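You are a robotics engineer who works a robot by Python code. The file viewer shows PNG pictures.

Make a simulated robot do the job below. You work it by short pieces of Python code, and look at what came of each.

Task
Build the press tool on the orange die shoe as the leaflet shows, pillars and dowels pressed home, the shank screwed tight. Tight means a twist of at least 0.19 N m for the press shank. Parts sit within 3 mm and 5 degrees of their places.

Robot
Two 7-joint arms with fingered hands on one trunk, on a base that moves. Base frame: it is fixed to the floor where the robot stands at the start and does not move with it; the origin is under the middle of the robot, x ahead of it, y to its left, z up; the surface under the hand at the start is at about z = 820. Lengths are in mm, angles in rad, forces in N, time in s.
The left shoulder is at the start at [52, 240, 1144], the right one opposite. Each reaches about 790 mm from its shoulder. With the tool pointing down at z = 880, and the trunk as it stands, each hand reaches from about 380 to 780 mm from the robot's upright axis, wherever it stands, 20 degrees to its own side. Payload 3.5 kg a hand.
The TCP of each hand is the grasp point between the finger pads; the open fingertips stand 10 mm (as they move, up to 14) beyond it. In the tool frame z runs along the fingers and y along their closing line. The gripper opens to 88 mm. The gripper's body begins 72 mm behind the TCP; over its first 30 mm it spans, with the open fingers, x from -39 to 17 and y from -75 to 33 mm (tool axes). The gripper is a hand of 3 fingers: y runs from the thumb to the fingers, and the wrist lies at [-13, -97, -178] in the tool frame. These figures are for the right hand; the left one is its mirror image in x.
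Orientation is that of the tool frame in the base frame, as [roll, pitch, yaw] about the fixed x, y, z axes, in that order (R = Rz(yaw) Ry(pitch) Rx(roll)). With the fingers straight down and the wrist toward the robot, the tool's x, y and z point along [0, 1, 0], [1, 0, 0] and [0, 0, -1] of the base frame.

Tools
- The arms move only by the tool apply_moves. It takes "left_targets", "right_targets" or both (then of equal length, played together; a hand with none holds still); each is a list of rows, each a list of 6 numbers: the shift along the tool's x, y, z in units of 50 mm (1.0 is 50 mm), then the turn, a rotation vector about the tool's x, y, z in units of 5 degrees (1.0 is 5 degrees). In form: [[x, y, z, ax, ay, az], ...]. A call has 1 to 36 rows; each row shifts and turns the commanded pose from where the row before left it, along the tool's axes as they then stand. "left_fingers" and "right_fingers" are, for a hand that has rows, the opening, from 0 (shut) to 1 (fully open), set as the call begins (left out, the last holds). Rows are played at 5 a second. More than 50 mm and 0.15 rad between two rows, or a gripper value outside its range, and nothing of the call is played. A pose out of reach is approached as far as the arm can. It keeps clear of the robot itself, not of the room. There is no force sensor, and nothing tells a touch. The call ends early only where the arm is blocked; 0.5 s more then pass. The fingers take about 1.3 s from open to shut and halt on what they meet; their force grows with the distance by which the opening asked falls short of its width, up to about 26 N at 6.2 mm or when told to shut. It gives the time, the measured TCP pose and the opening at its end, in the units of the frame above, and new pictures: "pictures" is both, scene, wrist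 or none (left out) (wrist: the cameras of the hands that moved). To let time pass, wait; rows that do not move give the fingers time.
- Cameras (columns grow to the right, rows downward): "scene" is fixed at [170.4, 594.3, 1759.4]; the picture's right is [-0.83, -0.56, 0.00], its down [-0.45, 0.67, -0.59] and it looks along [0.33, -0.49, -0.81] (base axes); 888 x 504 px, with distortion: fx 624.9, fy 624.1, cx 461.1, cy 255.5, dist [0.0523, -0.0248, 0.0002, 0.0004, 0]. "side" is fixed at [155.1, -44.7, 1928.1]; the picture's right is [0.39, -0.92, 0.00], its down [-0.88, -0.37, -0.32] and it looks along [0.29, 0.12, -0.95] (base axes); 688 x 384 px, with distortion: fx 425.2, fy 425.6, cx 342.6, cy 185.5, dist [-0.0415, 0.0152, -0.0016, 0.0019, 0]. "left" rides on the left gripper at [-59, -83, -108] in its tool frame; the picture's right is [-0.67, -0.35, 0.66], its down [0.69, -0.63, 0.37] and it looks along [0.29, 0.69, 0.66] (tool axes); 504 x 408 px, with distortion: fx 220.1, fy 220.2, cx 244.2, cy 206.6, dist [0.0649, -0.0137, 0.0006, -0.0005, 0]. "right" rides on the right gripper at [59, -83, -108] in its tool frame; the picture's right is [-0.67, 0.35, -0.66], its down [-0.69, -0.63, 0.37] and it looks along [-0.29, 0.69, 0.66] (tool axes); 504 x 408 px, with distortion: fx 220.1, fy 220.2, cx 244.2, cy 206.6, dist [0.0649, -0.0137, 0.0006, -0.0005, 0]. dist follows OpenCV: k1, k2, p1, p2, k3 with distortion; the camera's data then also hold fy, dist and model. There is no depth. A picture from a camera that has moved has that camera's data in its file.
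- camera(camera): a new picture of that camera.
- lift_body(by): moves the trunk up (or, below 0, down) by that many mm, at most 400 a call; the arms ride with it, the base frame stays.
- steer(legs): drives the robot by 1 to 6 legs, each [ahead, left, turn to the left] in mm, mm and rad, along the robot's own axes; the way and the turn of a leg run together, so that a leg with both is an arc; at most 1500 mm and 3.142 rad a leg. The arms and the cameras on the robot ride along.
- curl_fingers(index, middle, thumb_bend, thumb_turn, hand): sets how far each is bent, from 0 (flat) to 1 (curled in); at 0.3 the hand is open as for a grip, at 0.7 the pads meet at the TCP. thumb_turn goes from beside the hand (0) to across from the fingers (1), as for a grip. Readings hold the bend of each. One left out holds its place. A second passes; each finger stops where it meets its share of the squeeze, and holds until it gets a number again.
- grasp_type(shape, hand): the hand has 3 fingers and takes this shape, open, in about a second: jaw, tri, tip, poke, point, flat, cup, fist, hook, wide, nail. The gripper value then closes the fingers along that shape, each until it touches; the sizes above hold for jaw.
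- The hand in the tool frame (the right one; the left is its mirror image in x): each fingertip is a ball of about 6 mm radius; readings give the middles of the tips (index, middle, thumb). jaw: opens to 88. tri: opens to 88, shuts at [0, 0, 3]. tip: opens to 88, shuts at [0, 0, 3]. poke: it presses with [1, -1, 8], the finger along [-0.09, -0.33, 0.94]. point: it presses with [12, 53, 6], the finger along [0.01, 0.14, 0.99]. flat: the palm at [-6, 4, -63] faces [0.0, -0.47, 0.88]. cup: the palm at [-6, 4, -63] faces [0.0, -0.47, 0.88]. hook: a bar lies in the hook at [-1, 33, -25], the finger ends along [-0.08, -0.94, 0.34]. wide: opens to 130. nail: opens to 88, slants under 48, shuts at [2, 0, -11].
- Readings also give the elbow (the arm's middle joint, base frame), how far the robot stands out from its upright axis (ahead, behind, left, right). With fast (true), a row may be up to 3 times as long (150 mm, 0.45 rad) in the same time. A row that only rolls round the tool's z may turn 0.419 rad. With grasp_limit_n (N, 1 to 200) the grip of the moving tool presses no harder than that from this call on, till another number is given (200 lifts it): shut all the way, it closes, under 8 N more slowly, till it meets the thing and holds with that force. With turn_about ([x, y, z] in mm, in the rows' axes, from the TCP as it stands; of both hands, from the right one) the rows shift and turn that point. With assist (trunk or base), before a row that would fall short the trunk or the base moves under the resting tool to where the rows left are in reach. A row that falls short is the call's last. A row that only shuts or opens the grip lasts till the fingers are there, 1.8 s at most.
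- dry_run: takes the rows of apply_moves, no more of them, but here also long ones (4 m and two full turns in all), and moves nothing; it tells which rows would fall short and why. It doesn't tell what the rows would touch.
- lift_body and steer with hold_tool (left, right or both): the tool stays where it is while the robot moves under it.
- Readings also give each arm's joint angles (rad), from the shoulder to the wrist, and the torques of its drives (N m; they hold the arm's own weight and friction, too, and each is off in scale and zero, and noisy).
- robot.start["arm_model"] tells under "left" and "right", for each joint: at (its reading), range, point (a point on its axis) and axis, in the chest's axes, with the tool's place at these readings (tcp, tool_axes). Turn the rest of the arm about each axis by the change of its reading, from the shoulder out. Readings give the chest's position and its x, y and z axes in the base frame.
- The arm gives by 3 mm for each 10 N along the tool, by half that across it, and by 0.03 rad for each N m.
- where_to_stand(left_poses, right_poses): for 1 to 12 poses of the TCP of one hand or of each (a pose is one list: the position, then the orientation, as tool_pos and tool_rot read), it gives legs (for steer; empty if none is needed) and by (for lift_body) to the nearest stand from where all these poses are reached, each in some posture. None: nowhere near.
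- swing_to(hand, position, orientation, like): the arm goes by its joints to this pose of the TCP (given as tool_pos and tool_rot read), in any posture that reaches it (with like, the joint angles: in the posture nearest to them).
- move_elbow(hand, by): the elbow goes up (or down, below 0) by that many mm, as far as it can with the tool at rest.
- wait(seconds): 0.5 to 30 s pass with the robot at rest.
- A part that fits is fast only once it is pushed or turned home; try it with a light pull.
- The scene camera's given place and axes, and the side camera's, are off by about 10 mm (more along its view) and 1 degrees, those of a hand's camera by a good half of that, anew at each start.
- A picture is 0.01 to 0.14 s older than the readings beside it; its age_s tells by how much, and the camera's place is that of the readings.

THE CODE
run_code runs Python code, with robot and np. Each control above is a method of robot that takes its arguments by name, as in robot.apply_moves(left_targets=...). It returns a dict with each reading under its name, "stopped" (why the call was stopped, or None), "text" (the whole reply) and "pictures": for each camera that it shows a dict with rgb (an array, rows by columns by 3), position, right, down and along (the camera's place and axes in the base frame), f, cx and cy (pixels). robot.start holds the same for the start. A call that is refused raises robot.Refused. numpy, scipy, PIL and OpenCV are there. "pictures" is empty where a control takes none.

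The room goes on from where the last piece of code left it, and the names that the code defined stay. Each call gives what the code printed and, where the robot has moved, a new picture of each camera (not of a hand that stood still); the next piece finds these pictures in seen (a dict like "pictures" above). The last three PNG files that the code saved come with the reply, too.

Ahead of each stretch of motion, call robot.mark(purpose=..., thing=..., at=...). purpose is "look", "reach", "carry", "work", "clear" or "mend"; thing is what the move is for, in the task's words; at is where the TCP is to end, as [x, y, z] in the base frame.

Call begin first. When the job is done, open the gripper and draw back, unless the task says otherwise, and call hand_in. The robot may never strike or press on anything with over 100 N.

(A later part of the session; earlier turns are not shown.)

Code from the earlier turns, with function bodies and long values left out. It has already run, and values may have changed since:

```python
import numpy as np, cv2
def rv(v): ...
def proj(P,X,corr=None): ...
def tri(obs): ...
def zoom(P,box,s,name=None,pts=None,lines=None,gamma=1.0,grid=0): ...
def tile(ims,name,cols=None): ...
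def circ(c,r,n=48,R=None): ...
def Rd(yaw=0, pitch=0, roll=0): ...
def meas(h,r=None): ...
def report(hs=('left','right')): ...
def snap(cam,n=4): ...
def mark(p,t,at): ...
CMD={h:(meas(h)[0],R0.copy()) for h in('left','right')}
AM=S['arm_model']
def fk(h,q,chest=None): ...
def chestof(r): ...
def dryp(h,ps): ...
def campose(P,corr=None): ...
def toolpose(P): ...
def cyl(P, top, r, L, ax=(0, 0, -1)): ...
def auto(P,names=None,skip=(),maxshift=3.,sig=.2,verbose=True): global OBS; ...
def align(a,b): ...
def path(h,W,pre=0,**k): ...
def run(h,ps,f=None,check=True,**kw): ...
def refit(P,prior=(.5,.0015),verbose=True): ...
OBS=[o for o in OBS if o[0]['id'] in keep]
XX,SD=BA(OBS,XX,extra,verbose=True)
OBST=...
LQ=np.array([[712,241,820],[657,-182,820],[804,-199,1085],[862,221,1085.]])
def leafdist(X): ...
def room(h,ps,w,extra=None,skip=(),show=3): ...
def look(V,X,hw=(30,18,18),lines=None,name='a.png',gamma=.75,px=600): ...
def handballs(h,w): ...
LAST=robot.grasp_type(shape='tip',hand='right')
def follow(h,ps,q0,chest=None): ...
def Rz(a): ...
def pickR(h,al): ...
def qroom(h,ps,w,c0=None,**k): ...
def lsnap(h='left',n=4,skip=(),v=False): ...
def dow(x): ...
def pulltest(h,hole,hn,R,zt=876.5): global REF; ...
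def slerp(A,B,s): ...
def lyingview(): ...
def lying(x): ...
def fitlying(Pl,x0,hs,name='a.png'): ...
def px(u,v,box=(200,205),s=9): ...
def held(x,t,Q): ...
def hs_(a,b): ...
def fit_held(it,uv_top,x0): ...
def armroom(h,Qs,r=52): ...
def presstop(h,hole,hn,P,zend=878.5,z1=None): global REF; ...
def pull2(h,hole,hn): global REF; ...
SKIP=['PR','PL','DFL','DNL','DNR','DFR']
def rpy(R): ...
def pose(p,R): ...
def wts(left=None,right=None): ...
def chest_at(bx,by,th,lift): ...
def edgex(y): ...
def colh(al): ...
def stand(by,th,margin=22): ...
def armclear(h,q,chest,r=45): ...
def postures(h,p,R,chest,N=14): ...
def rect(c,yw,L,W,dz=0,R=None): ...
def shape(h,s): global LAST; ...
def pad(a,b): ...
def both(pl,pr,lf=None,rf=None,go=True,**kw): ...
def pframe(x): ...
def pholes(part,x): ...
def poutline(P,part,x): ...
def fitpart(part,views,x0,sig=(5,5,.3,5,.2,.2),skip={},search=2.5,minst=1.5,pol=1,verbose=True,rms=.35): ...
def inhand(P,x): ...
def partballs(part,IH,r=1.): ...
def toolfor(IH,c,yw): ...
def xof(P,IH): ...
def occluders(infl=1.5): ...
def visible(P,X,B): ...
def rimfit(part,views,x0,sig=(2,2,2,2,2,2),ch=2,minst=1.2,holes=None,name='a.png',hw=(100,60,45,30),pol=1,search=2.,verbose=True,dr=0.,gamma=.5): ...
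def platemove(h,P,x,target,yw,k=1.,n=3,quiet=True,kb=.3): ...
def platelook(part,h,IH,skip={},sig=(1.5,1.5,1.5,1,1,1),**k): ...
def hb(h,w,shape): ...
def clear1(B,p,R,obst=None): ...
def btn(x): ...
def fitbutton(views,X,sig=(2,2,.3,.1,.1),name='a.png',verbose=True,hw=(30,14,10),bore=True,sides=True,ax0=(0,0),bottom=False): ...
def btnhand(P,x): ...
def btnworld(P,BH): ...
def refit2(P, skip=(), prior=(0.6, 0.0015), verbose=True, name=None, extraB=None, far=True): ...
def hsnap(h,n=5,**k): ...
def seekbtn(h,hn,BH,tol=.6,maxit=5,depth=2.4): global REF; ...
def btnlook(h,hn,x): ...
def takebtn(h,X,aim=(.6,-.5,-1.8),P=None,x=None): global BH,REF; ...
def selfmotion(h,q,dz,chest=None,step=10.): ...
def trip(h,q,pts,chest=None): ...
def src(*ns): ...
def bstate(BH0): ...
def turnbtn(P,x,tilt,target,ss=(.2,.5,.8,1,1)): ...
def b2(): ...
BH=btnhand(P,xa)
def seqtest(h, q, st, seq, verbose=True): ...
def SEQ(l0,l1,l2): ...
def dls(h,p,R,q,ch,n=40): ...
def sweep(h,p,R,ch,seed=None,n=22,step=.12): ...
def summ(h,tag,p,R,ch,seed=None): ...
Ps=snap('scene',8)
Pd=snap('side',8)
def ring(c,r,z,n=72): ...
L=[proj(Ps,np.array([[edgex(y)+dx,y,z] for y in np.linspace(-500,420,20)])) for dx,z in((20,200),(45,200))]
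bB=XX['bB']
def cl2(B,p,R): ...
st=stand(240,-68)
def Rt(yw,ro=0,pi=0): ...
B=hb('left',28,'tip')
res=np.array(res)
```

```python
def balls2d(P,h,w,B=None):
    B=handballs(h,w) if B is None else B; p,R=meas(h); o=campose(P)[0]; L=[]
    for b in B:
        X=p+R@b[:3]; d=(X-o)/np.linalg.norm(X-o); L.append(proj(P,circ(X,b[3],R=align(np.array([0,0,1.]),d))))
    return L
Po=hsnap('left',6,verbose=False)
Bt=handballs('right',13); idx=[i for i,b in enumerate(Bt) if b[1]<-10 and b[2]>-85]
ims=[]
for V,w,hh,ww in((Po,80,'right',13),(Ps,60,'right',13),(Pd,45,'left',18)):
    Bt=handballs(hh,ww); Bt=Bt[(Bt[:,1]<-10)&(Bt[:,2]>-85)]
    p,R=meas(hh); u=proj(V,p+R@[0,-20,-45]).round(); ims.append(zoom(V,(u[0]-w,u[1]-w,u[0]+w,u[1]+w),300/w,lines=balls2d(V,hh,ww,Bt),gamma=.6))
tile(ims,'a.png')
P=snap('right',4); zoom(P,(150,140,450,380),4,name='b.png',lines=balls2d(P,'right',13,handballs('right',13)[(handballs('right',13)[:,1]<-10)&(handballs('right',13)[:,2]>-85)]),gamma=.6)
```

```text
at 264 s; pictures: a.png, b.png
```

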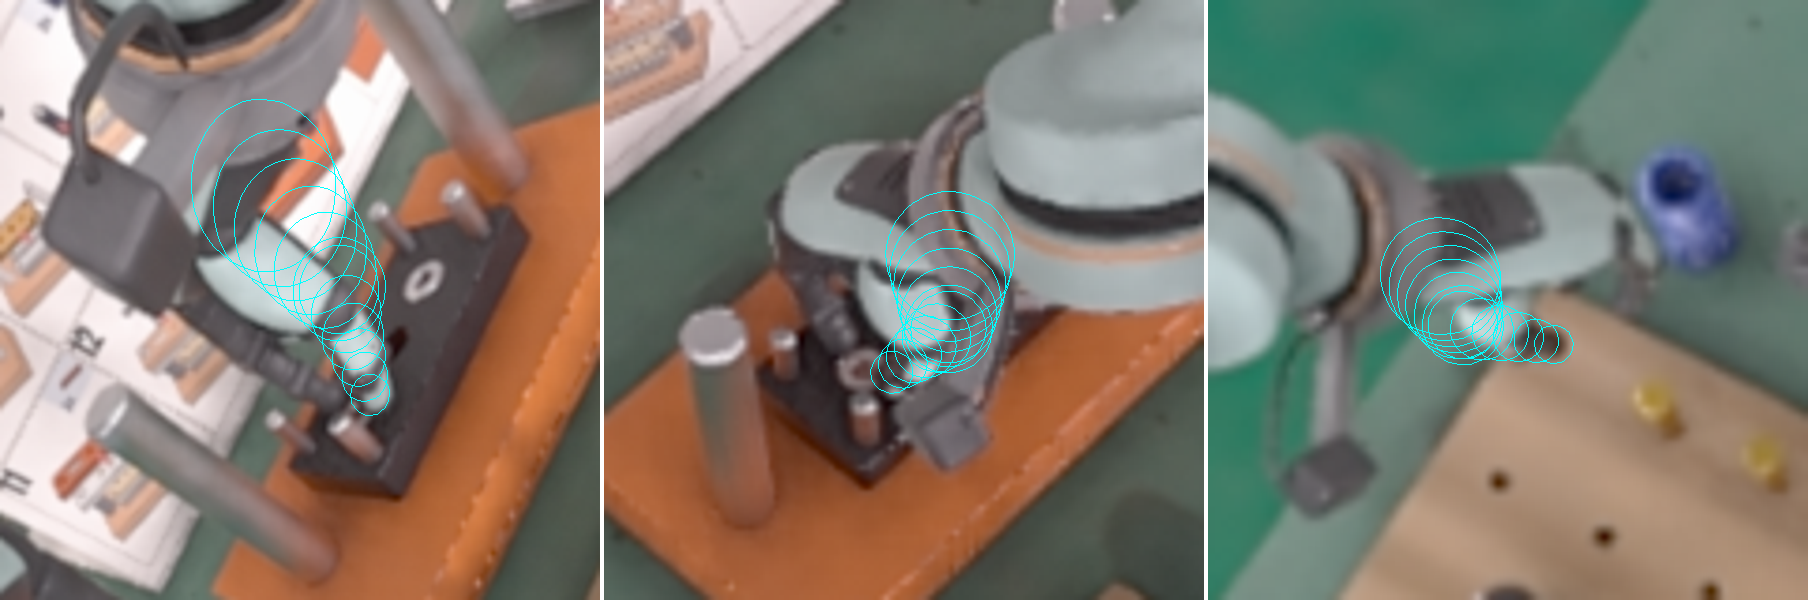

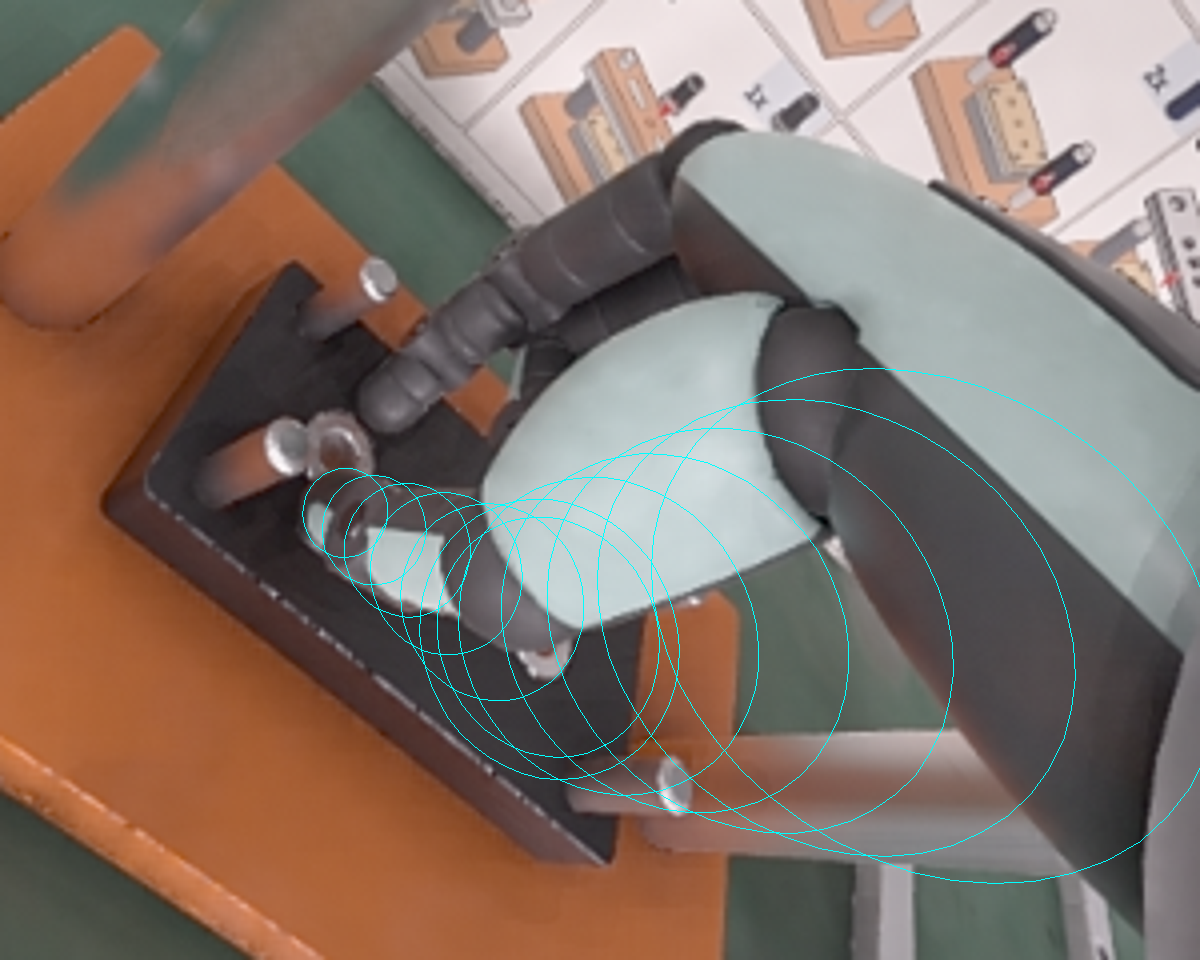

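```python
p,R=meas('right'); u=proj(Po,p+R@[0,-20,-45]).round(); bo=(u[0]-80,u[1]-80)
def ud(zx,zy,box,s): return np.array([box[0]+zx/s-.5,box[1]+zy/s-.5])
for nm,a,b in(('mcp',(520,575),(335,305)),('cmc',(830,420),(235,205)),('ip',(345,520),(365,375))):
    o=tri([(P,ud(*a,(150,140),4)),(Po,ud(*b,bo,3.75))]); X=o[0] if isinstance(o,tuple) else o; print(nm,(R.T@(X-p)).round(1),o)
```

```text
mcp [ -2.5 -28.6 -38.5] (array([527.08413787, 171.99229544, 908.54963201]), array([0.17, 0.05, 0.02, 0.41]))
cmc [-14.1  -3.6 -70.5] (array([549.86090612, 155.6372841 , 940.11260275]), array([ 0.55, -0.24,  1.05,  0.98]))
ip [  4.9 -20.6  -9. ] (array([536.47275791, 179.6071872 , 879.48881912]), array([ 1.28,  0.95, -1.  ,  3.15]))
at 264 s; pictures: none, as the robot has not moved
```

```python
def handballs(h,w):
    a=w/2+6; s=1 if h=='left' else -1; B=[]; shape=LAST[h+'_shape']
    def cap(p,q,r0,r1,n=6):
        for t in np.linspace(0,1,n): B.append([*(np.array(p)*(1-t)+np.array(q)*t),r0*(1-t)+r1*t])
    for x0,x1 in(((-5,-7),(9,12)) if shape not in('tip','nail') else((0,-5),)):
        pip=(x1,27+.55*a,-30-.1*a); cap((x0,a,3),pip,6,9); cap(pip,(x1,28,-74),9,10)
    if shape in('tip','nail'): cap((7,-4,-42),(10,8,-27),6,8); cap((10,8,-27),(12,25,-32),8,9); cap((12,25,-32),(12,28,-74),9,10)
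    mcp=(2,-23.5-.42*a,-38); cap((0,-a,2),mcp,7.5,11.5); cap(mcp,(6,-8,-72),13,17)
    for x0 in(-3,20): cap((x0*.7,22,-82),(x0,-45,-125),13,17)
    cap((8,-65,-140),(13,-97,-178),40,45,3); cap((-59,-83,-108),(-62,-100,-130),19,19,2); cap((-60,-95,-135),(-20,-85,-150),10,10,4)
    B=np.array(B,float); B[:,0]*=s; return B
B=hb('left',28,'tip')
for yw,ro in((-25,0),(-30,0),(-35,0),(-40,0),(-50,0),(-50,8),(-60,10)):
    R=Rt(yw,ro); p=bB-[0,0,4.8]-R@[0,0,3]; w=p+R@[13,-97,-178]
    print(yw,ro,[tuple(int(round(v)) for v in cl2(B,p+[0,0,dz],R)) for dz in(0,15,30,50,70,100,150)],np.hypot(*(w[:2]-[271,354])).round())
for by,th in((300,-68),(270,-70),(320,-72)):
  st=stand(by,th); print(st)
  for lf in(-60,-110):
    print(lf,[summ('left',str(yw),bB-[0,0,2],Rd(yw),chest_at(*st,lf))[0] for yw in(-30,-35,-40)])
```

```text
-25 0 [(10, 14), (11, 14), (18, 15), (26, 12), (34, 12), (55, 17), (100, 34)] 567.0
-30 0 [(10, 24), (11, 24), (18, 22), (26, 20), (34, 20), (55, 25), (100, 41)] 572.0
-35 0 [(10, 34), (11, 32), (18, 30), (26, 29), (33, 29), (55, 34), (100, 48)] 577.0
-40 0 [(10, 43), (11, 40), (18, 38), (26, 37), (34, 38), (55, 42), (100, 55)] 583.0
-50 0 [(13, 60), (14, 58), (20, 56), (27, 55), (34, 56), (55, 59), (100, 63)] 597.0
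-50 8 [(10, 48), (11, 46), (18, 45), (26, 44), (34, 45), (55, 50), (100, 49)] 577.0
-60 10 [(12, 64), (13, 63), (20, 62), (28, 61), (36, 62), (56, 60), (101, 47)] 584.0
(np.float64(34.590941020482234), 300, -68)
-60 ['-30: m0.69 j4 q4=0.72 q7=0.0 ez-120..17', '-35: m0.62 j4 q4=0.65 q7=-0.1 ez-110..4', '-40: m0.53 j4 q4=0.56 q7=-0.3 ez-96..-12']
-110 ['-30: m0.74 j4 q4=0.77 q7=0.2 ez-102..50', '-35: m0.67 j4 q4=0.71 q7=0.0 ez-93..35', '-40: m0.59 j4 q4=0.63 q7=-0.1 ez-81..21']
(np.float64(32.26690463526086), 270, -70)
-60 ['-30: m0.65 j4 q4=0.68 q7=-0.1 ez-115..7', '-35: m0.56 j4 q4=0.60 q7=-0.2 ez-103..-9', '-40: m0.45 j4 q4=0.48 q7=-0.4 ez-86..-22']
-110 ['-30: m0.70 j4 q4=0.74 q7=0.1 ez-97..37', '-35: m0.63 j4 q4=0.66 q7=-0.1 ez-86..24', '-40: m0.53 j4 q4=0.56 q7=-0.2 ez-72..11']
(np.float64(40.86728638818147), 320, -72)
-60 ['-30: m0.77 j4 q4=0.81 q7=0.1 ez-133..26', '-35: m0.71 j4 q4=0.75 q7=-0.0 ez-124..13', '-40: m0.64 j4 q4=0.67 q7=-0.2 ez-113..-2']
-110 ['-30: m0.82 j4 q4=0.85 q7=0.2 ez-113..57', '-35: m0.76 j4 q4=0.79 q7=0.1 ez-106..42', '-40: m0.69 j4 q4=0.73 q7=-0.1 ez-96..31']
at 264 s; pictures: none, as the robot has not moved
```

```python
c,R=CMD['right']
Wr=[(c+[0,-1,40],Rd(-8,0,0)@np.eye(3),15),(np.array([550,150,985.]),Rd(-10),40),(np.array([500,0,1020.]),Rd(-14),80),(np.array([400,-230,1040.]),Rd(-25))]
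pr=path('right',Wr,v=42); room('right',pr,22); Qr=follow('right',pr,LAST['right_joint angles']); print(len(pr),Qr[-1].round(2),np.abs(Qr[:,4]).max())
c,R=CMD['left']
Wl=[(c+[-30,60,60],Rd(-25),50),(np.array([300,560,1015.]),Rd(10),80),(np.array([190,690,1020.]),Rd(35))]
pl=path('left',Wl,v=42); room('left',pl,20); Ql=follow('left',pl,LAST['left_joint angles']); print(len(pl),Ql[-1].round(2))
both(pl,pr,go=False)
# base arc
def arc(p0,p1):
    th=np.radians(p1[2]-p0[2]); d=Rz(-p0[2])[:2,:2]@(np.array(p1[:2])-p0[:2])
    if abs(th)<1e-6: return np.r_[d,0]
    V=np.array([[np.sin(th),np.cos(th)-1],[1-np.cos(th),np.sin(th)]])/th; return np.r_[np.linalg.solve(V,d),th]
def arcpts(p0,leg,n=11):
    out=[]
    for s in np.linspace(0.001,1,n):
        th=leg[2]*s; V=np.array([[np.sin(th),np.cos(th)-1],[1-np.cos(th),np.sin(th)]])/th if abs(th)>1e-9 else np.eye(2)
        out.append(np.r_[np.array(p0[:2])+Rz(p0[2])[:2,:2]@V@(np.array(leg[:2])*s),p0[2]+np.degrees(th)])
    return np.array(out)
FS=(31,290,-68); leg=arc((0,0,0),FS); print(leg)
for b in arcpts((0,0,0),leg): print(b.round(),'margin %.0f'%((edgex(b[1])-b[0])*.991-colh(b[2]+7.7)),'leg %.0f'%np.hypot(315-b[0],415-b[1]))
```

```text
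room [('DNL', 5.5), ('DFL', 6.1), ('pilL', 37.7)]
16 [ 2.19  1.45 -1.85  2.5  -2.41  1.7  -1.72] 2.410188465659396
room [('pu3', 54.5), ('spA', 73.7), ('pu2', 74.5)]
14 [-0.75  1.    1.29  1.78  1.8  -1.64  0.58]
DRY 16 every row is in reach
[-144.81661319  273.5288931    -1.18682389]
[-0.  0. -0.] margin 19 leg 521
[-13.  28.  -7.] margin 43 leg 507
[-22.  58. -14.] margin 51 leg 491
[-28.  88. -20.] margin 54 leg 474
[-30. 119. -27.] margin 56 leg 455
[-29. 150. -34.] margin 56 leg 434
[-24. 180. -41.] margin 54 leg 412
[-15. 210. -48.] margin 49 leg 388
[ -3. 238. -54.] margin 43 leg 364
[ 13. 265. -61.] margin 34 leg 338
[ 31. 290. -68.] margin 24 leg 310
at 264 s; pictures: scene, side
```

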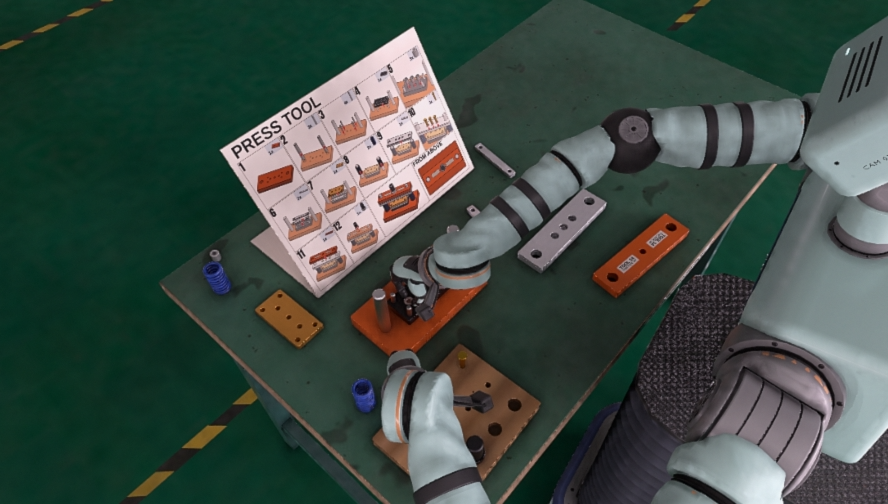

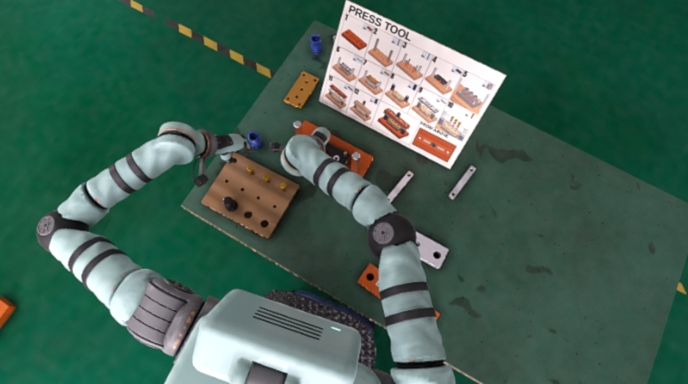

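```python
c,R=CMD['right']
Wr=[(c+[0,-1,40],Rd(-8),15),(np.array([550,150,985.]),Rd(-10),40),(np.array([515,0,1020.]),Rd(-14),80),(np.array([455,-220,1040.]),Rd(-22))]
pr=path('right',Wr,v=42); room('right',pr,22)
c,R=CMD['left']
Wl=[(c+[-20,60,60],Rd(-25),50),(np.array([320,550,1015.]),Rd(8),80),(np.array([215,680,1020.]),Rd(32))]
pl=path('left',Wl,v=42)
mark('clear','die button',[455,-220,1040])
r=both(pl,pr,lf=.33)
P=hsnap('right',3,verbose=False)
Ps=snap('scene',8); look([Ps],XX['kM'],hw=(45,),gamma=.6,px=900)
```

```text
room [('DNL', 5.5), ('DFL', 6.1), ('pilL', 37.7)]
left t 267.0 pos [ 217.3  679.2 1019.3] meas-cmd [ 2.3 -0.8 -0.7] rot err deg [-0.21 -0.09 -0.19] w 27.7 tips [[-0.4, 20.1, 2.4], [7.0, -2.9, -39.6], [0.2, -20.1, 3.0]]
   q [-0.679, 1.033, 1.253, 1.796, 1.805, -1.672, 0.599] tau [-1.8, 9.03, 5.5, 1.31, 0.07, 0.37, 0.05] elb [-96.9, 498.1, 1075.0] chest [14.7, 0.8, 1146.6]
right t 267.0 pos [ 452.7 -221.3 1042.3] meas-cmd [-2.3 -1.3  2.3] rot err deg [-0.09  0.07  0.18] w 22.3 tips [[1.0, 16.8, 2.9], [-7.0, -4.1, -40.6], [0.0, -16.4, 1.7]]
   q [2.138, 1.375, -1.822, 2.313, -2.375, 1.602, -1.822] tau [9.97, -0.33, 4.93, -1.01, -0.47, -0.09, 0.02] elb [237.1, -446.2, 1301.3] chest [14.7, 0.8, 1146.6]
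at 267 s; pictures: scene, right, left, side, a.png
```

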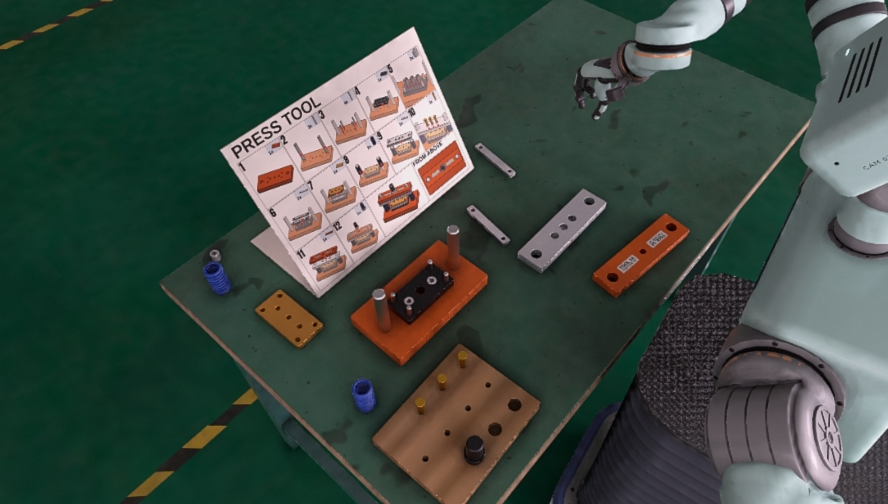

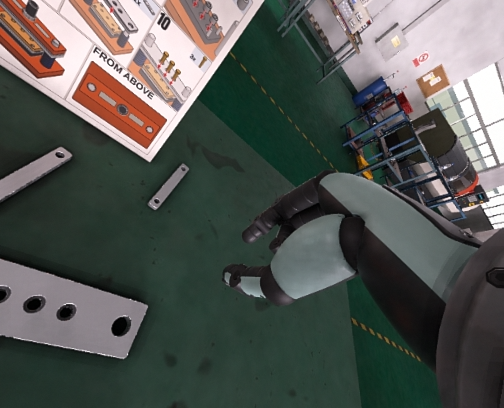

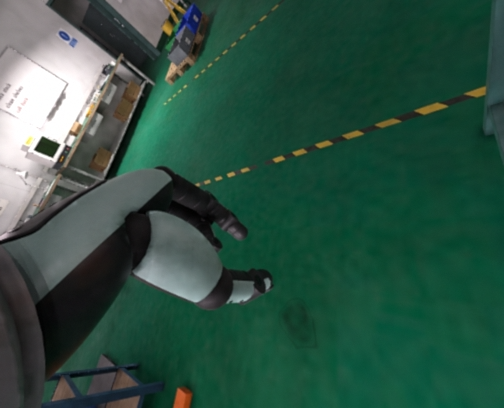

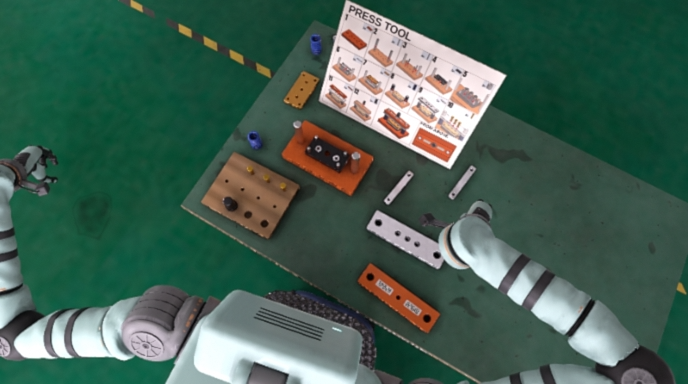

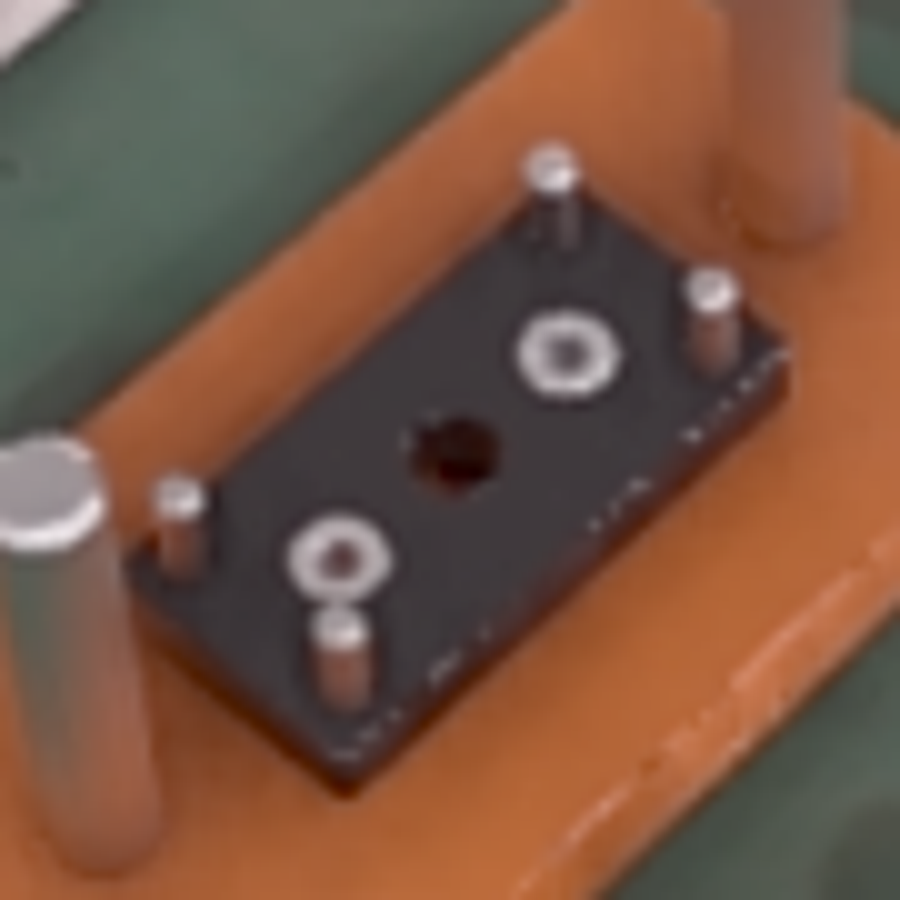

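```python
PS5=Ps; PD5=snap('side',8)
def basepose(r=None): b=(r or LAST)['robot x, y, heading']; return np.array([b[0],b[1],np.degrees(b[2])])
def drive(target,frm=None):
    global LAST
    b0=basepose(); m0={h:meas(h) for h in('left','right')}; leg=arc(b0 if frm is None else frm,target); print('leg',leg.round(3))
    r=robot.steer(legs=[[float(v) for v in leg]]); LAST=r; b1=basepose(); print(r['stopped'],'t',r['t'],'base',b1.round(1))
    for h in('left','right'):
        t,Q=meas(h); dR=Q@m0[h][1].T; c,R=CMD[h]; CMD[h]=(t+dR@(c-m0[h][0]),dR@R)
    report(); return r
mark('reach','die button',[920,275,834])
r=drive((33,292,-68)); print(r['text'][:300])
```

```text
leg [-142.634  271.777   -1.193]
None t 270.5 base [ 34.6 289.3 -68.2]
left t 270.5 pos [ 742.   348.1 1020.2] meas-cmd [ 0.1 -2.4 -0.7] rot err deg [-0.17  0.16 -0.19] w 27.7 tips [[-0.4, 20.1, 2.4], [7.0, -2.9, -39.6], [0.2, -20.1, 3.0]]
   q [-0.681, 1.033, 1.255, 1.794, 1.805, -1.672, 0.599] tau [-1.53, 8.27, 5.46, 0.73, 0.08, 0.45, 0.02] elb [457.9, 568.0, 1070.6] chest [37.8, 278.9, 1146.2]
right t 270.5 pos [  -2.  -209.7 1041.8] meas-cmd [-2.1  1.6  2.3] rot err deg [0.03 0.11 0.18] w 22.3 tips [[1.0, 16.8, 2.9], [-7.0, -4.1, -40.6], [0.0, -16.4, 1.7]]
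   q [2.138, 1.374, -1.822, 2.311, -2.375, 1.604, -1.822] tau [10.1, -0.91, 5.35, -0.78, -0.4, -0.09, 0.1] elb [-289.9, -99.6, 1303.6] chest [37.8, 278.9, 1146.2]
t: 270.5
left_tool_pos: [742.0, 348.1, 1020.2]
left_tool_rot: [-3.141, 0.004, 0.943]
left_gripper_width: 27.7
left_shape: tip
left_bend: [0.56, 0.93, 0.58, 1.0]
left_fingertips: [[-0.4, 20.1, 2.4], [7.0, -2.9, -39.6], [0.2, -20.1, 3.0]]
left_joint angles: [-0.681, 1.033, 1.255, 1.794, 1.805, -1.672,
at 271 s; pictures: scene, right, left, side
```

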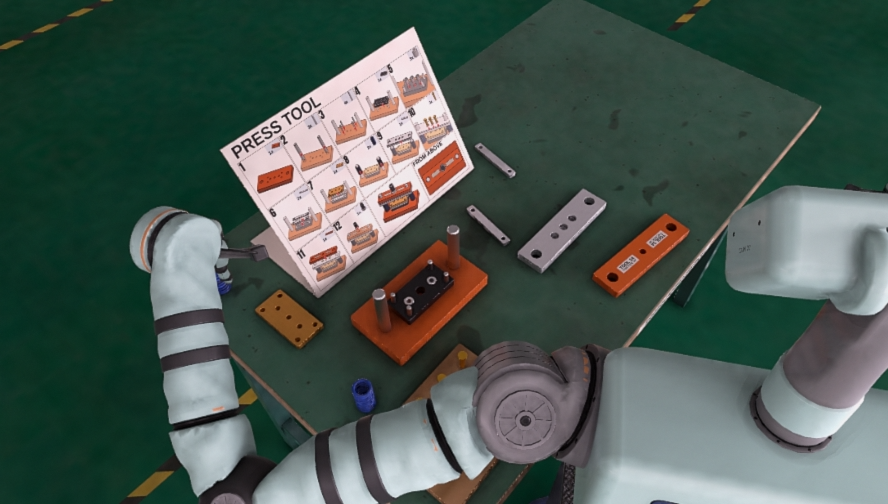

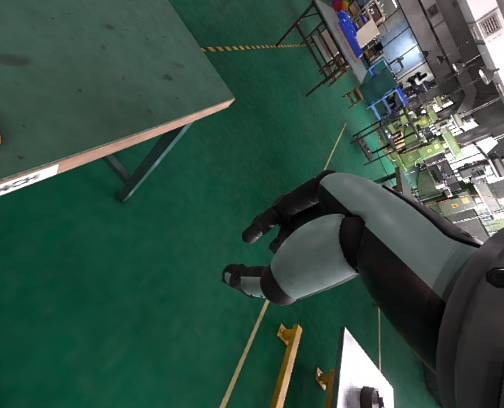

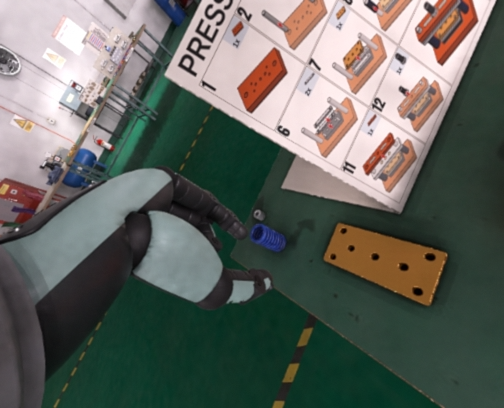

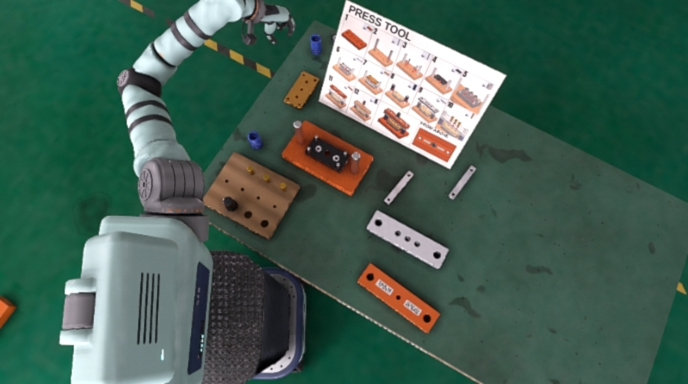

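```python
P=snap('left',6)
names=['y1','y2','y3','yFL','yFR','yNL','yNR']
L=[proj(P,circ(XX[n],4)) for n in names]+cyl(P,XX['bB'],8,16,np.array([0,0,-1.]))+cyl(P,XX['spB'],15,59,np.array([0,0,-1.]))+[proj(P,LQ[[0,3,2,1,0]])]
zoom(P,(200,150,480,330),6,name='a.png',lines=L,gamma=.6)
auto(P,skip=SKIP); refit(P,prior=(3,.01))
```

```text
left 335 ['y1', 'y2', 'y3', 'yFL', 'yFR', 'yNL', 'yNR']
refit left 335 7 [0.34 0.17 0.2 ] [-0.    0.09 -0.07] rms px 0.06
at 271 s; pictures: a.png
```

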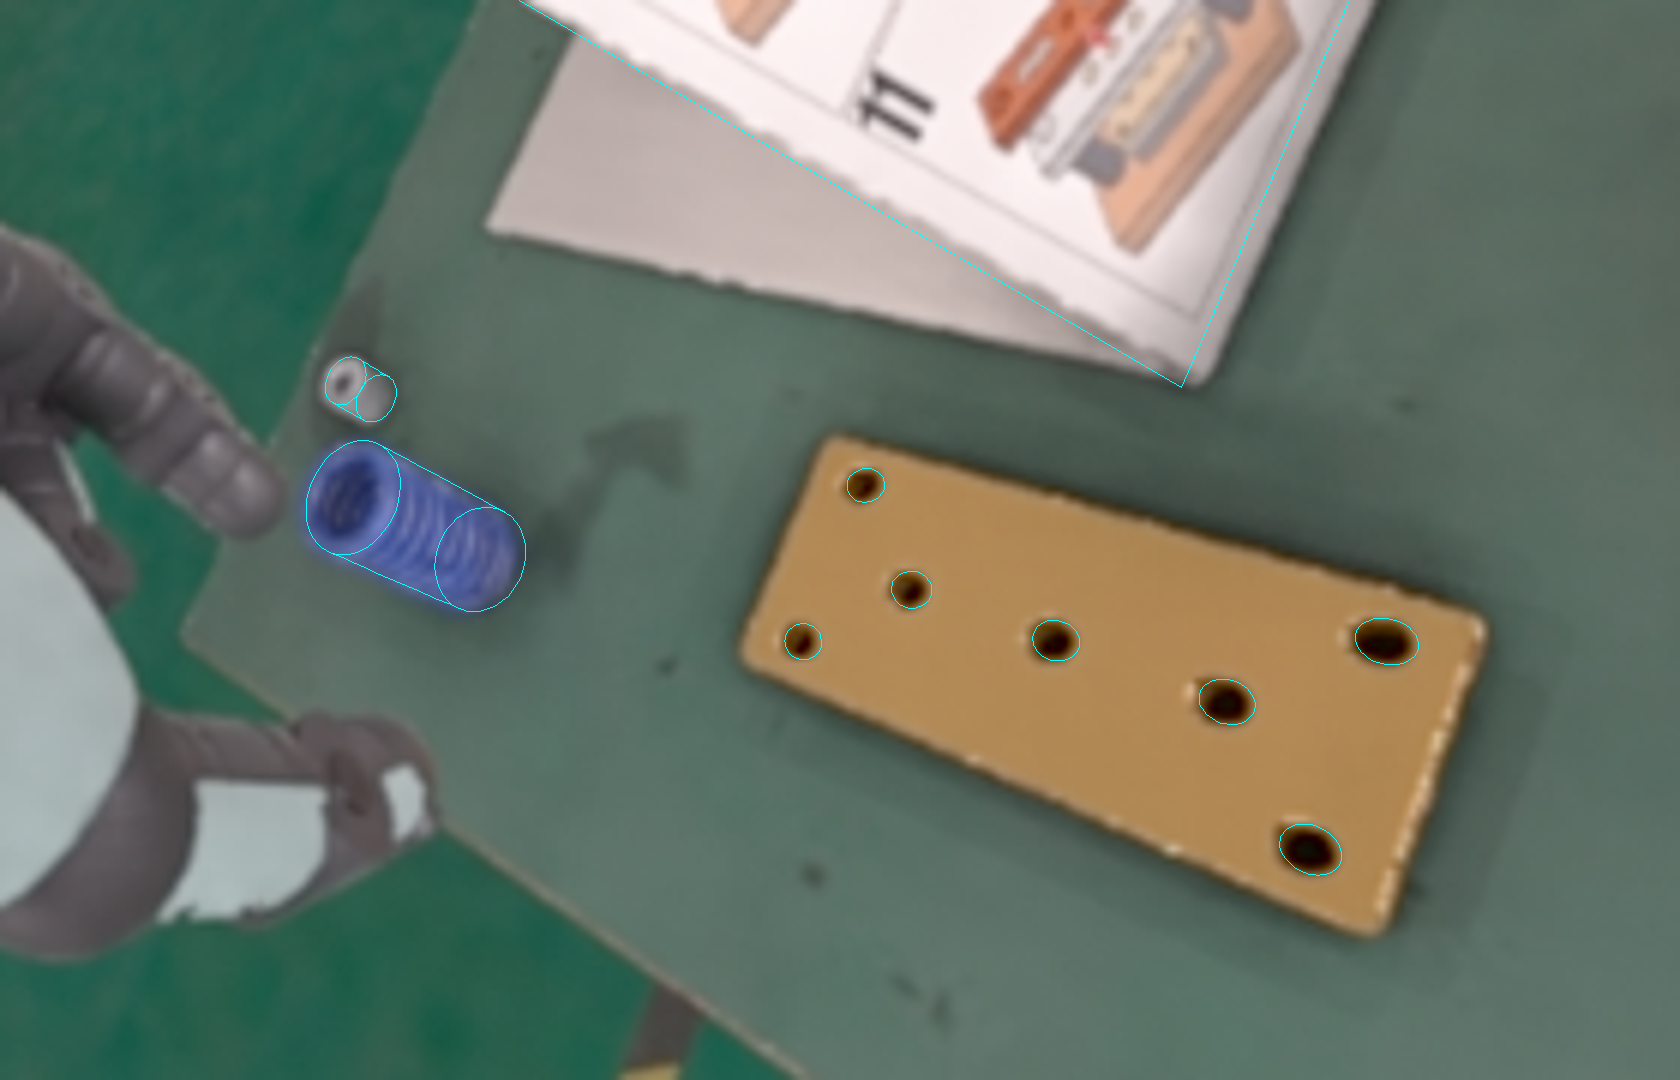

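```python
h='left'; OBST['spB']=(*XX['spB'][:2],881,16); OBST['spA']=(*XX['spA'][:2],881,16)
c,R=CMD[h]; Rb=Rd(-32); hov=bB+[1,0,17]
W=[(np.array([850,325,985.]),Rd(-34),60),(np.array([917,282,915.]),Rb,30),(hov,Rb)]
ps=path(h,W,v=40); print(len(ps)); room(h,ps,28); Qs=follow(h,ps,LAST['left_joint angles']); print(Qs[[len(ps)//2,-1]].round(2)); armroom(h,Qs); print([round(armclear(h,q,chestof(LAST))[0]) for q in Qs])
print(dryp(h,ps+[(hov-[0,0,10],Rb),(hov-[0,0,21],Rb)]))
```

```text
10
room [('spB', 12.0), ('leaflet', 26.0), ('pilL', 203.9)]
[[-0.09  1.29  0.68  0.99  1.58 -1.35  0.19]
 [ 0.32  1.22  0.43  0.53  1.45 -1.12 -0.14]]
forearm room [('spB', 99), ('pilL', 115), ('spA', 126)] elbow end [ 561.  372. 1055.]
[206, 204, 197, 167, 138, 109, 85, 73, 70, 69]
every row is in reach
at 271 s; pictures: scene, side
```

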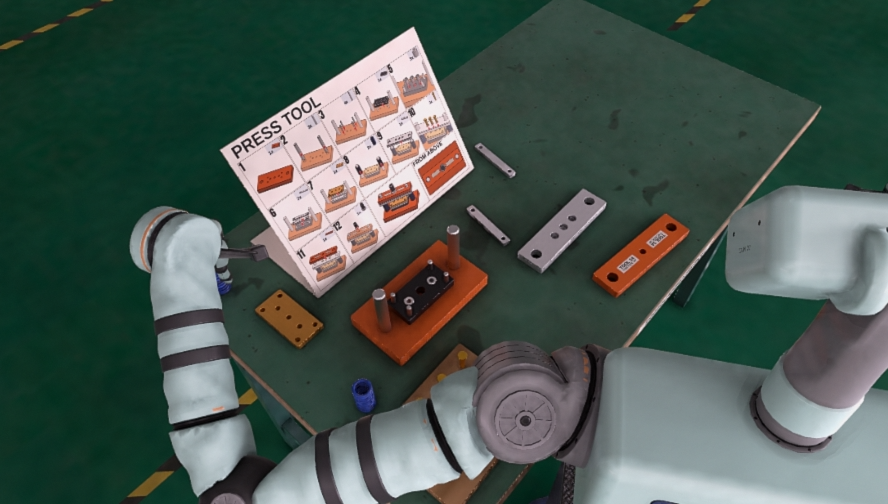

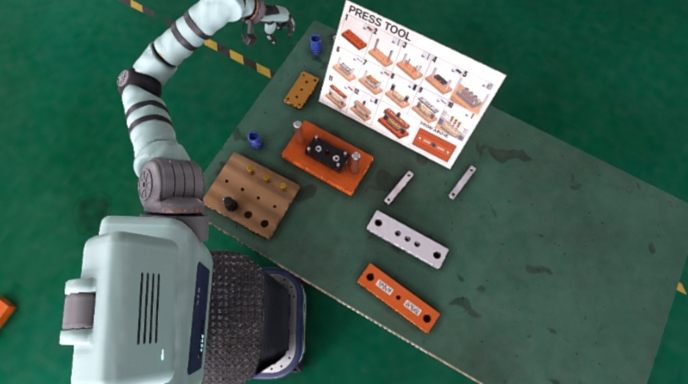

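```python
Rb=Rd(-31); hov=bB+[1.5,1.5,19]
W=[(np.array([850,327,985.]),Rd(-34),60),(np.array([918,284,915.]),Rb,30),(hov,Rb)]
ps=path(h,W,v=40); r=run(h,ps)
P=lsnap(h,5,v=True); x=fitbutton([P],bB-[0,0,.5],sig=(2,2,.25,.1,.1),bottom=True,hw=(45,)); t,Q=toolpose(P); print('in tool',(Q.T@(x[:3]-t)).round(2))
```

```text
left t 273.1 pos [920.8 272.4 855.4] meas-cmd [-0.8 -4.6 -0.1] rot err deg [-0.12  0.03 -0.39] w 27.7 tips [[-0.4, 20.1, 2.4], [7.0, -2.9, -39.6], [0.2, -20.1, 3.0]]
   q [0.26, 1.21, 0.449, 0.625, 1.442, -1.127, -0.065] tau [4.44, 15.13, 3.02, 2.98, 0.16, 0.46, 0.06] elb [556.1, 384.9, 1051.5] chest [37.8, 278.5, 1147.8]
left 336 []
button [922.21 276.05 835.93  -0.01  -0.01] [('left', 14), ('left', 10), ('left', 7), ('left', 14)]
in tool [ 3.92 -0.05 19.38]
at 273 s; pictures: scene, left, side, a.png
```

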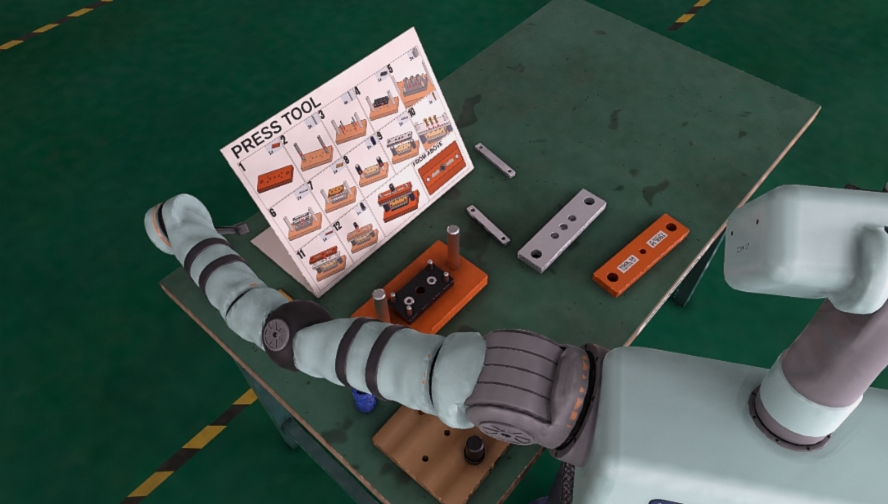

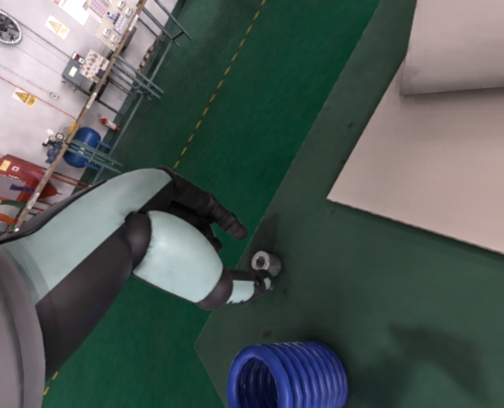

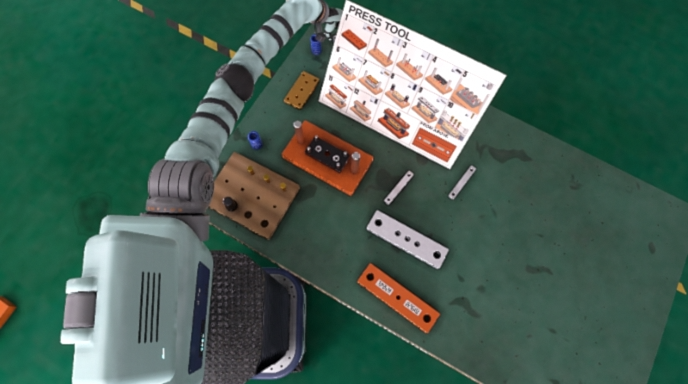

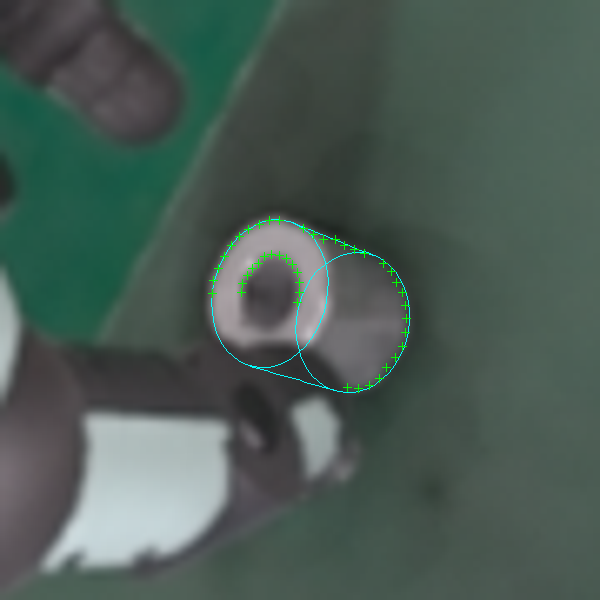

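```python
Pp=[o[0] for o in OBS if o[0].get('id')==335][0]
def fitb0(views,X,sig,**k):
    global occluders
    sv=occluders; 
    try:
        occluders=lambda *a:np.array([[0,0,-1e4,1.]]); return fitbutton(views,X,sig=sig,**k)
    finally: occluders=sv
for V in(Pp,PS5): fitb0([V],np.r_[bB[:2],835.95],(2,2,.05,.1,.1),bottom=True,name=None)
x1=fitbutton([P],x[:3],sig=(3,3,3,.1,.1),bottom=True,name=None)
look([P],XX['spB']-[0,0,25],hw=(75,),lines=lambda P:cyl(P,XX['spB'],16,59,np.array([0,0,-1.])),gamma=.6,px=900)
```

```text
button [920.36 276.08 835.95  -0.    -0.  ] [('left', 24), ('left', 16), ('left', 7), ('left', 7), ('left', 14)]
button [920.92 275.79 835.95  -0.     0.  ] [('scene', 24), ('scene', 16), ('scene', 7), ('scene', 7), ('scene', 14)]
button [922.39 276.08 835.69  -0.01  -0.02] [('left', 14), ('left', 10), ('left', 7), ('left', 13)]
at 273 s; pictures: a.png
```

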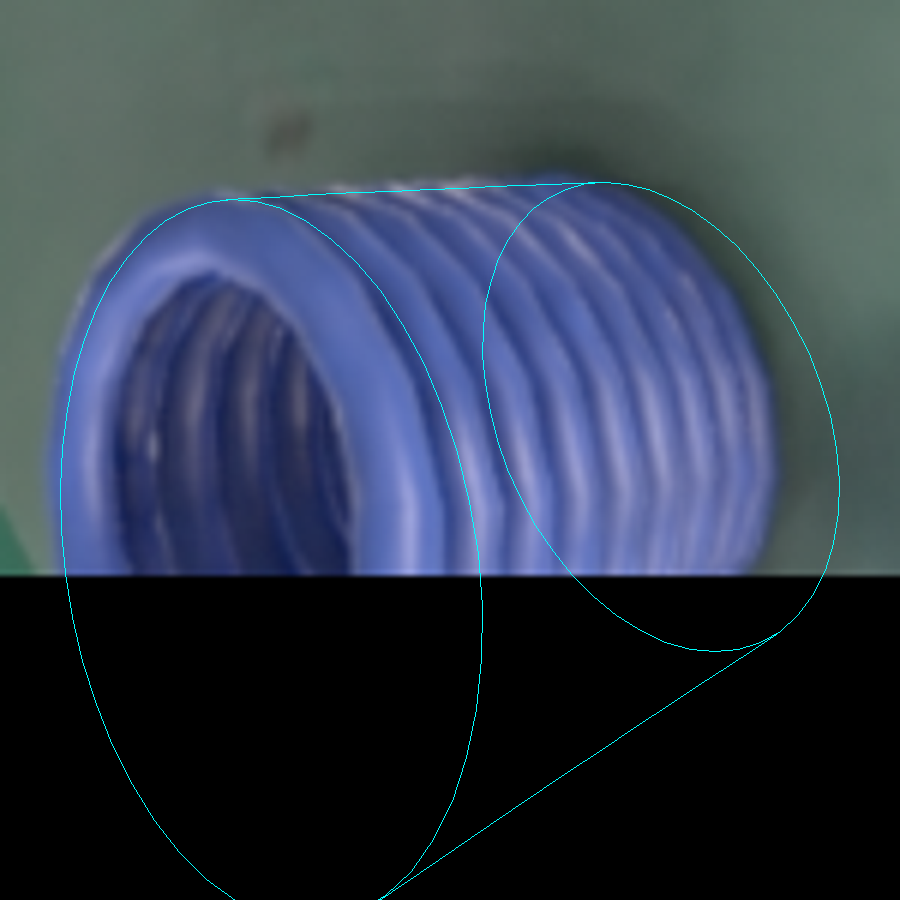

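```python
P,x=takebtn('left',bB,aim=(.3,.2,-1.0),P=P,x=x)
```

```text
in tool [-0.63 -1.11 -2.56] F [ 1.   0.3 -0.2]
in tool [ 0.1   0.1  -1.46] F [ 1.2  0.5 -0.3]
left t 278.0 pos [920.9 276.  834.7] meas-cmd [-1.  -4.  -1.7] rot err deg [-0.13  0.12 -0.39] w 11.3 tips [[-0.7, 12.1, 3.4], [6.6, -2.7, -47.3], [0.1, -12.0, 3.1]]
   q [0.311, 1.189, 0.44, 0.532, 1.429, -1.08, -0.154] tau [5.02, 15.5, 2.68, 2.98, 0.24, 0.38, 0.04] elb [558.0, 371.4, 1045.8] chest [37.9, 278.4, 1147.8]
button [920.55 275.88 836.01  -2.8    0.58] [('left', 15), ('left', 11), ('left', 7), ('left', 8)]
held [ 0.15  0.01 -1.38]
at 278 s; pictures: scene, left, side, a.png
```

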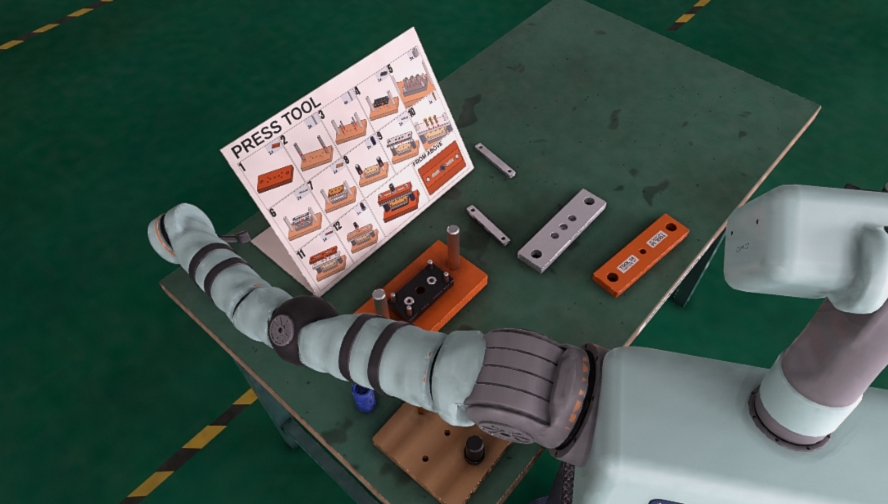

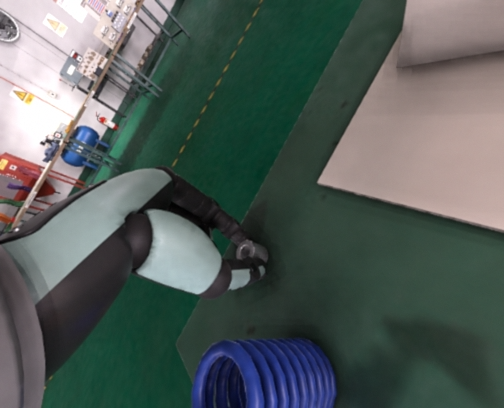

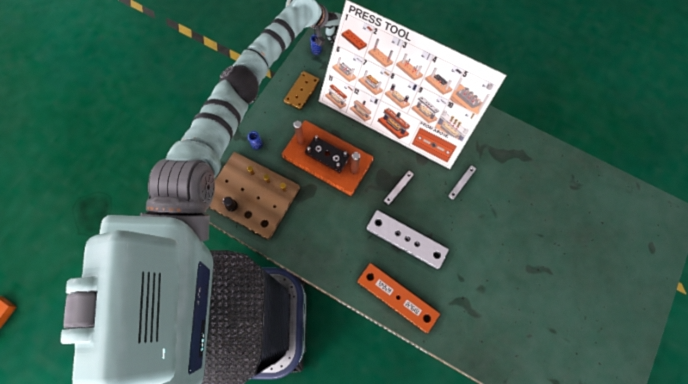

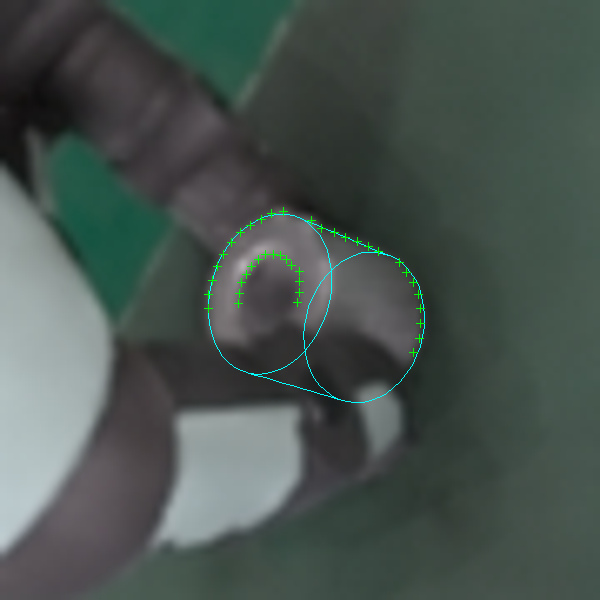

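```python
kM=XX['kM']; c,R=CMD[h]; rg=np.array(AM[h]['range'])
def carryk(yw):
    Rk=Rd(yw); ce=kM+[0,0,16+7]-Rk@BH[0]
    W=[(c+[0,0,14],R,0),(c+[-3,8,85],R,30),(np.array([800,335,990.]),Rd(-35),70),(np.array([640,255,1005.]),Rd((yw-35)/2),70),(np.r_[ce[:2]+[12,8],975.],Rk,35),(ce+[0,0,35],Rk,20),(ce,Rk)]
    return path(h,W,v=40)
for yw in(-35,-45,-55,-65,-75):
    ps=carryk(yw); Qs=follow(h,ps,LAST['left_joint angles']); m=np.minimum(Qs-rg[:,0],rg[:,1]-Qs)
    print(yw,len(ps),'m%.2f j%d'%(m.min(),m.min(0).argmin()+1),Qs[-1].round(2),fk(h,Qs[-1])[2][3].round(),min(armclear(h,q,chestof(LAST))[0] for q in Qs).round(),qroom(h,ps+[(ps[-1][0]-[0,0,11],ps[-1][1])],16,extra=np.array([[0,0,7,11.]]),show=4,skip=['spB'])[1],dryp(h,ps+[(ps[-1][0]-[0,0,11],ps[-1][1])]))
```

```text
-35 19 m0.07 j4 [-0.59  1.59  0.29  2.41  0.99 -1.34  1.94] [ 541.  474. 1163.] 72.0 room [('DFR', 19.6), ('DNL', 21.9), ('leaflet', 29.5), ('DFL', 32.1)] every row is in reach
-45 19 m0.09 j4 [-0.55  1.35  0.34  2.4   1.04 -1.32  1.53] [ 519.  507. 1106.] 72.0 room [('DFR', 15.8), ('DNL', 18.8), ('leaflet', 29.5), ('DNR', 33.6)] every row is in reach
-55 19 m0.12 j4 [-0.52  1.2   0.4   2.37  1.14 -1.28  1.15] [ 500.  521. 1069.] 72.0 room [('DFR', 12.9), ('DNL', 16.4), ('leaflet', 29.5), ('DNR', 30.7)] every row is in reach
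-65 19 m0.16 j4 [-0.49  1.11  0.45  2.32  1.28 -1.26  0.82] [ 487.  525. 1045.] 71.0 room [('DFR', 11.7), ('DNL', 15.0), ('DNR', 26.2), ('DFL', 27.4)] every row is in reach
-75 19 m0.21 j4 [-0.46  1.05  0.49  2.27  1.43 -1.27  0.52] [ 481.  524. 1029.] 68.0 room [('DFR', 12.1), ('DNL', 14.7), ('DNR', 21.8), ('DFL', 23.8)] every row is in reach
at 278 s; pictures: scene, side
```

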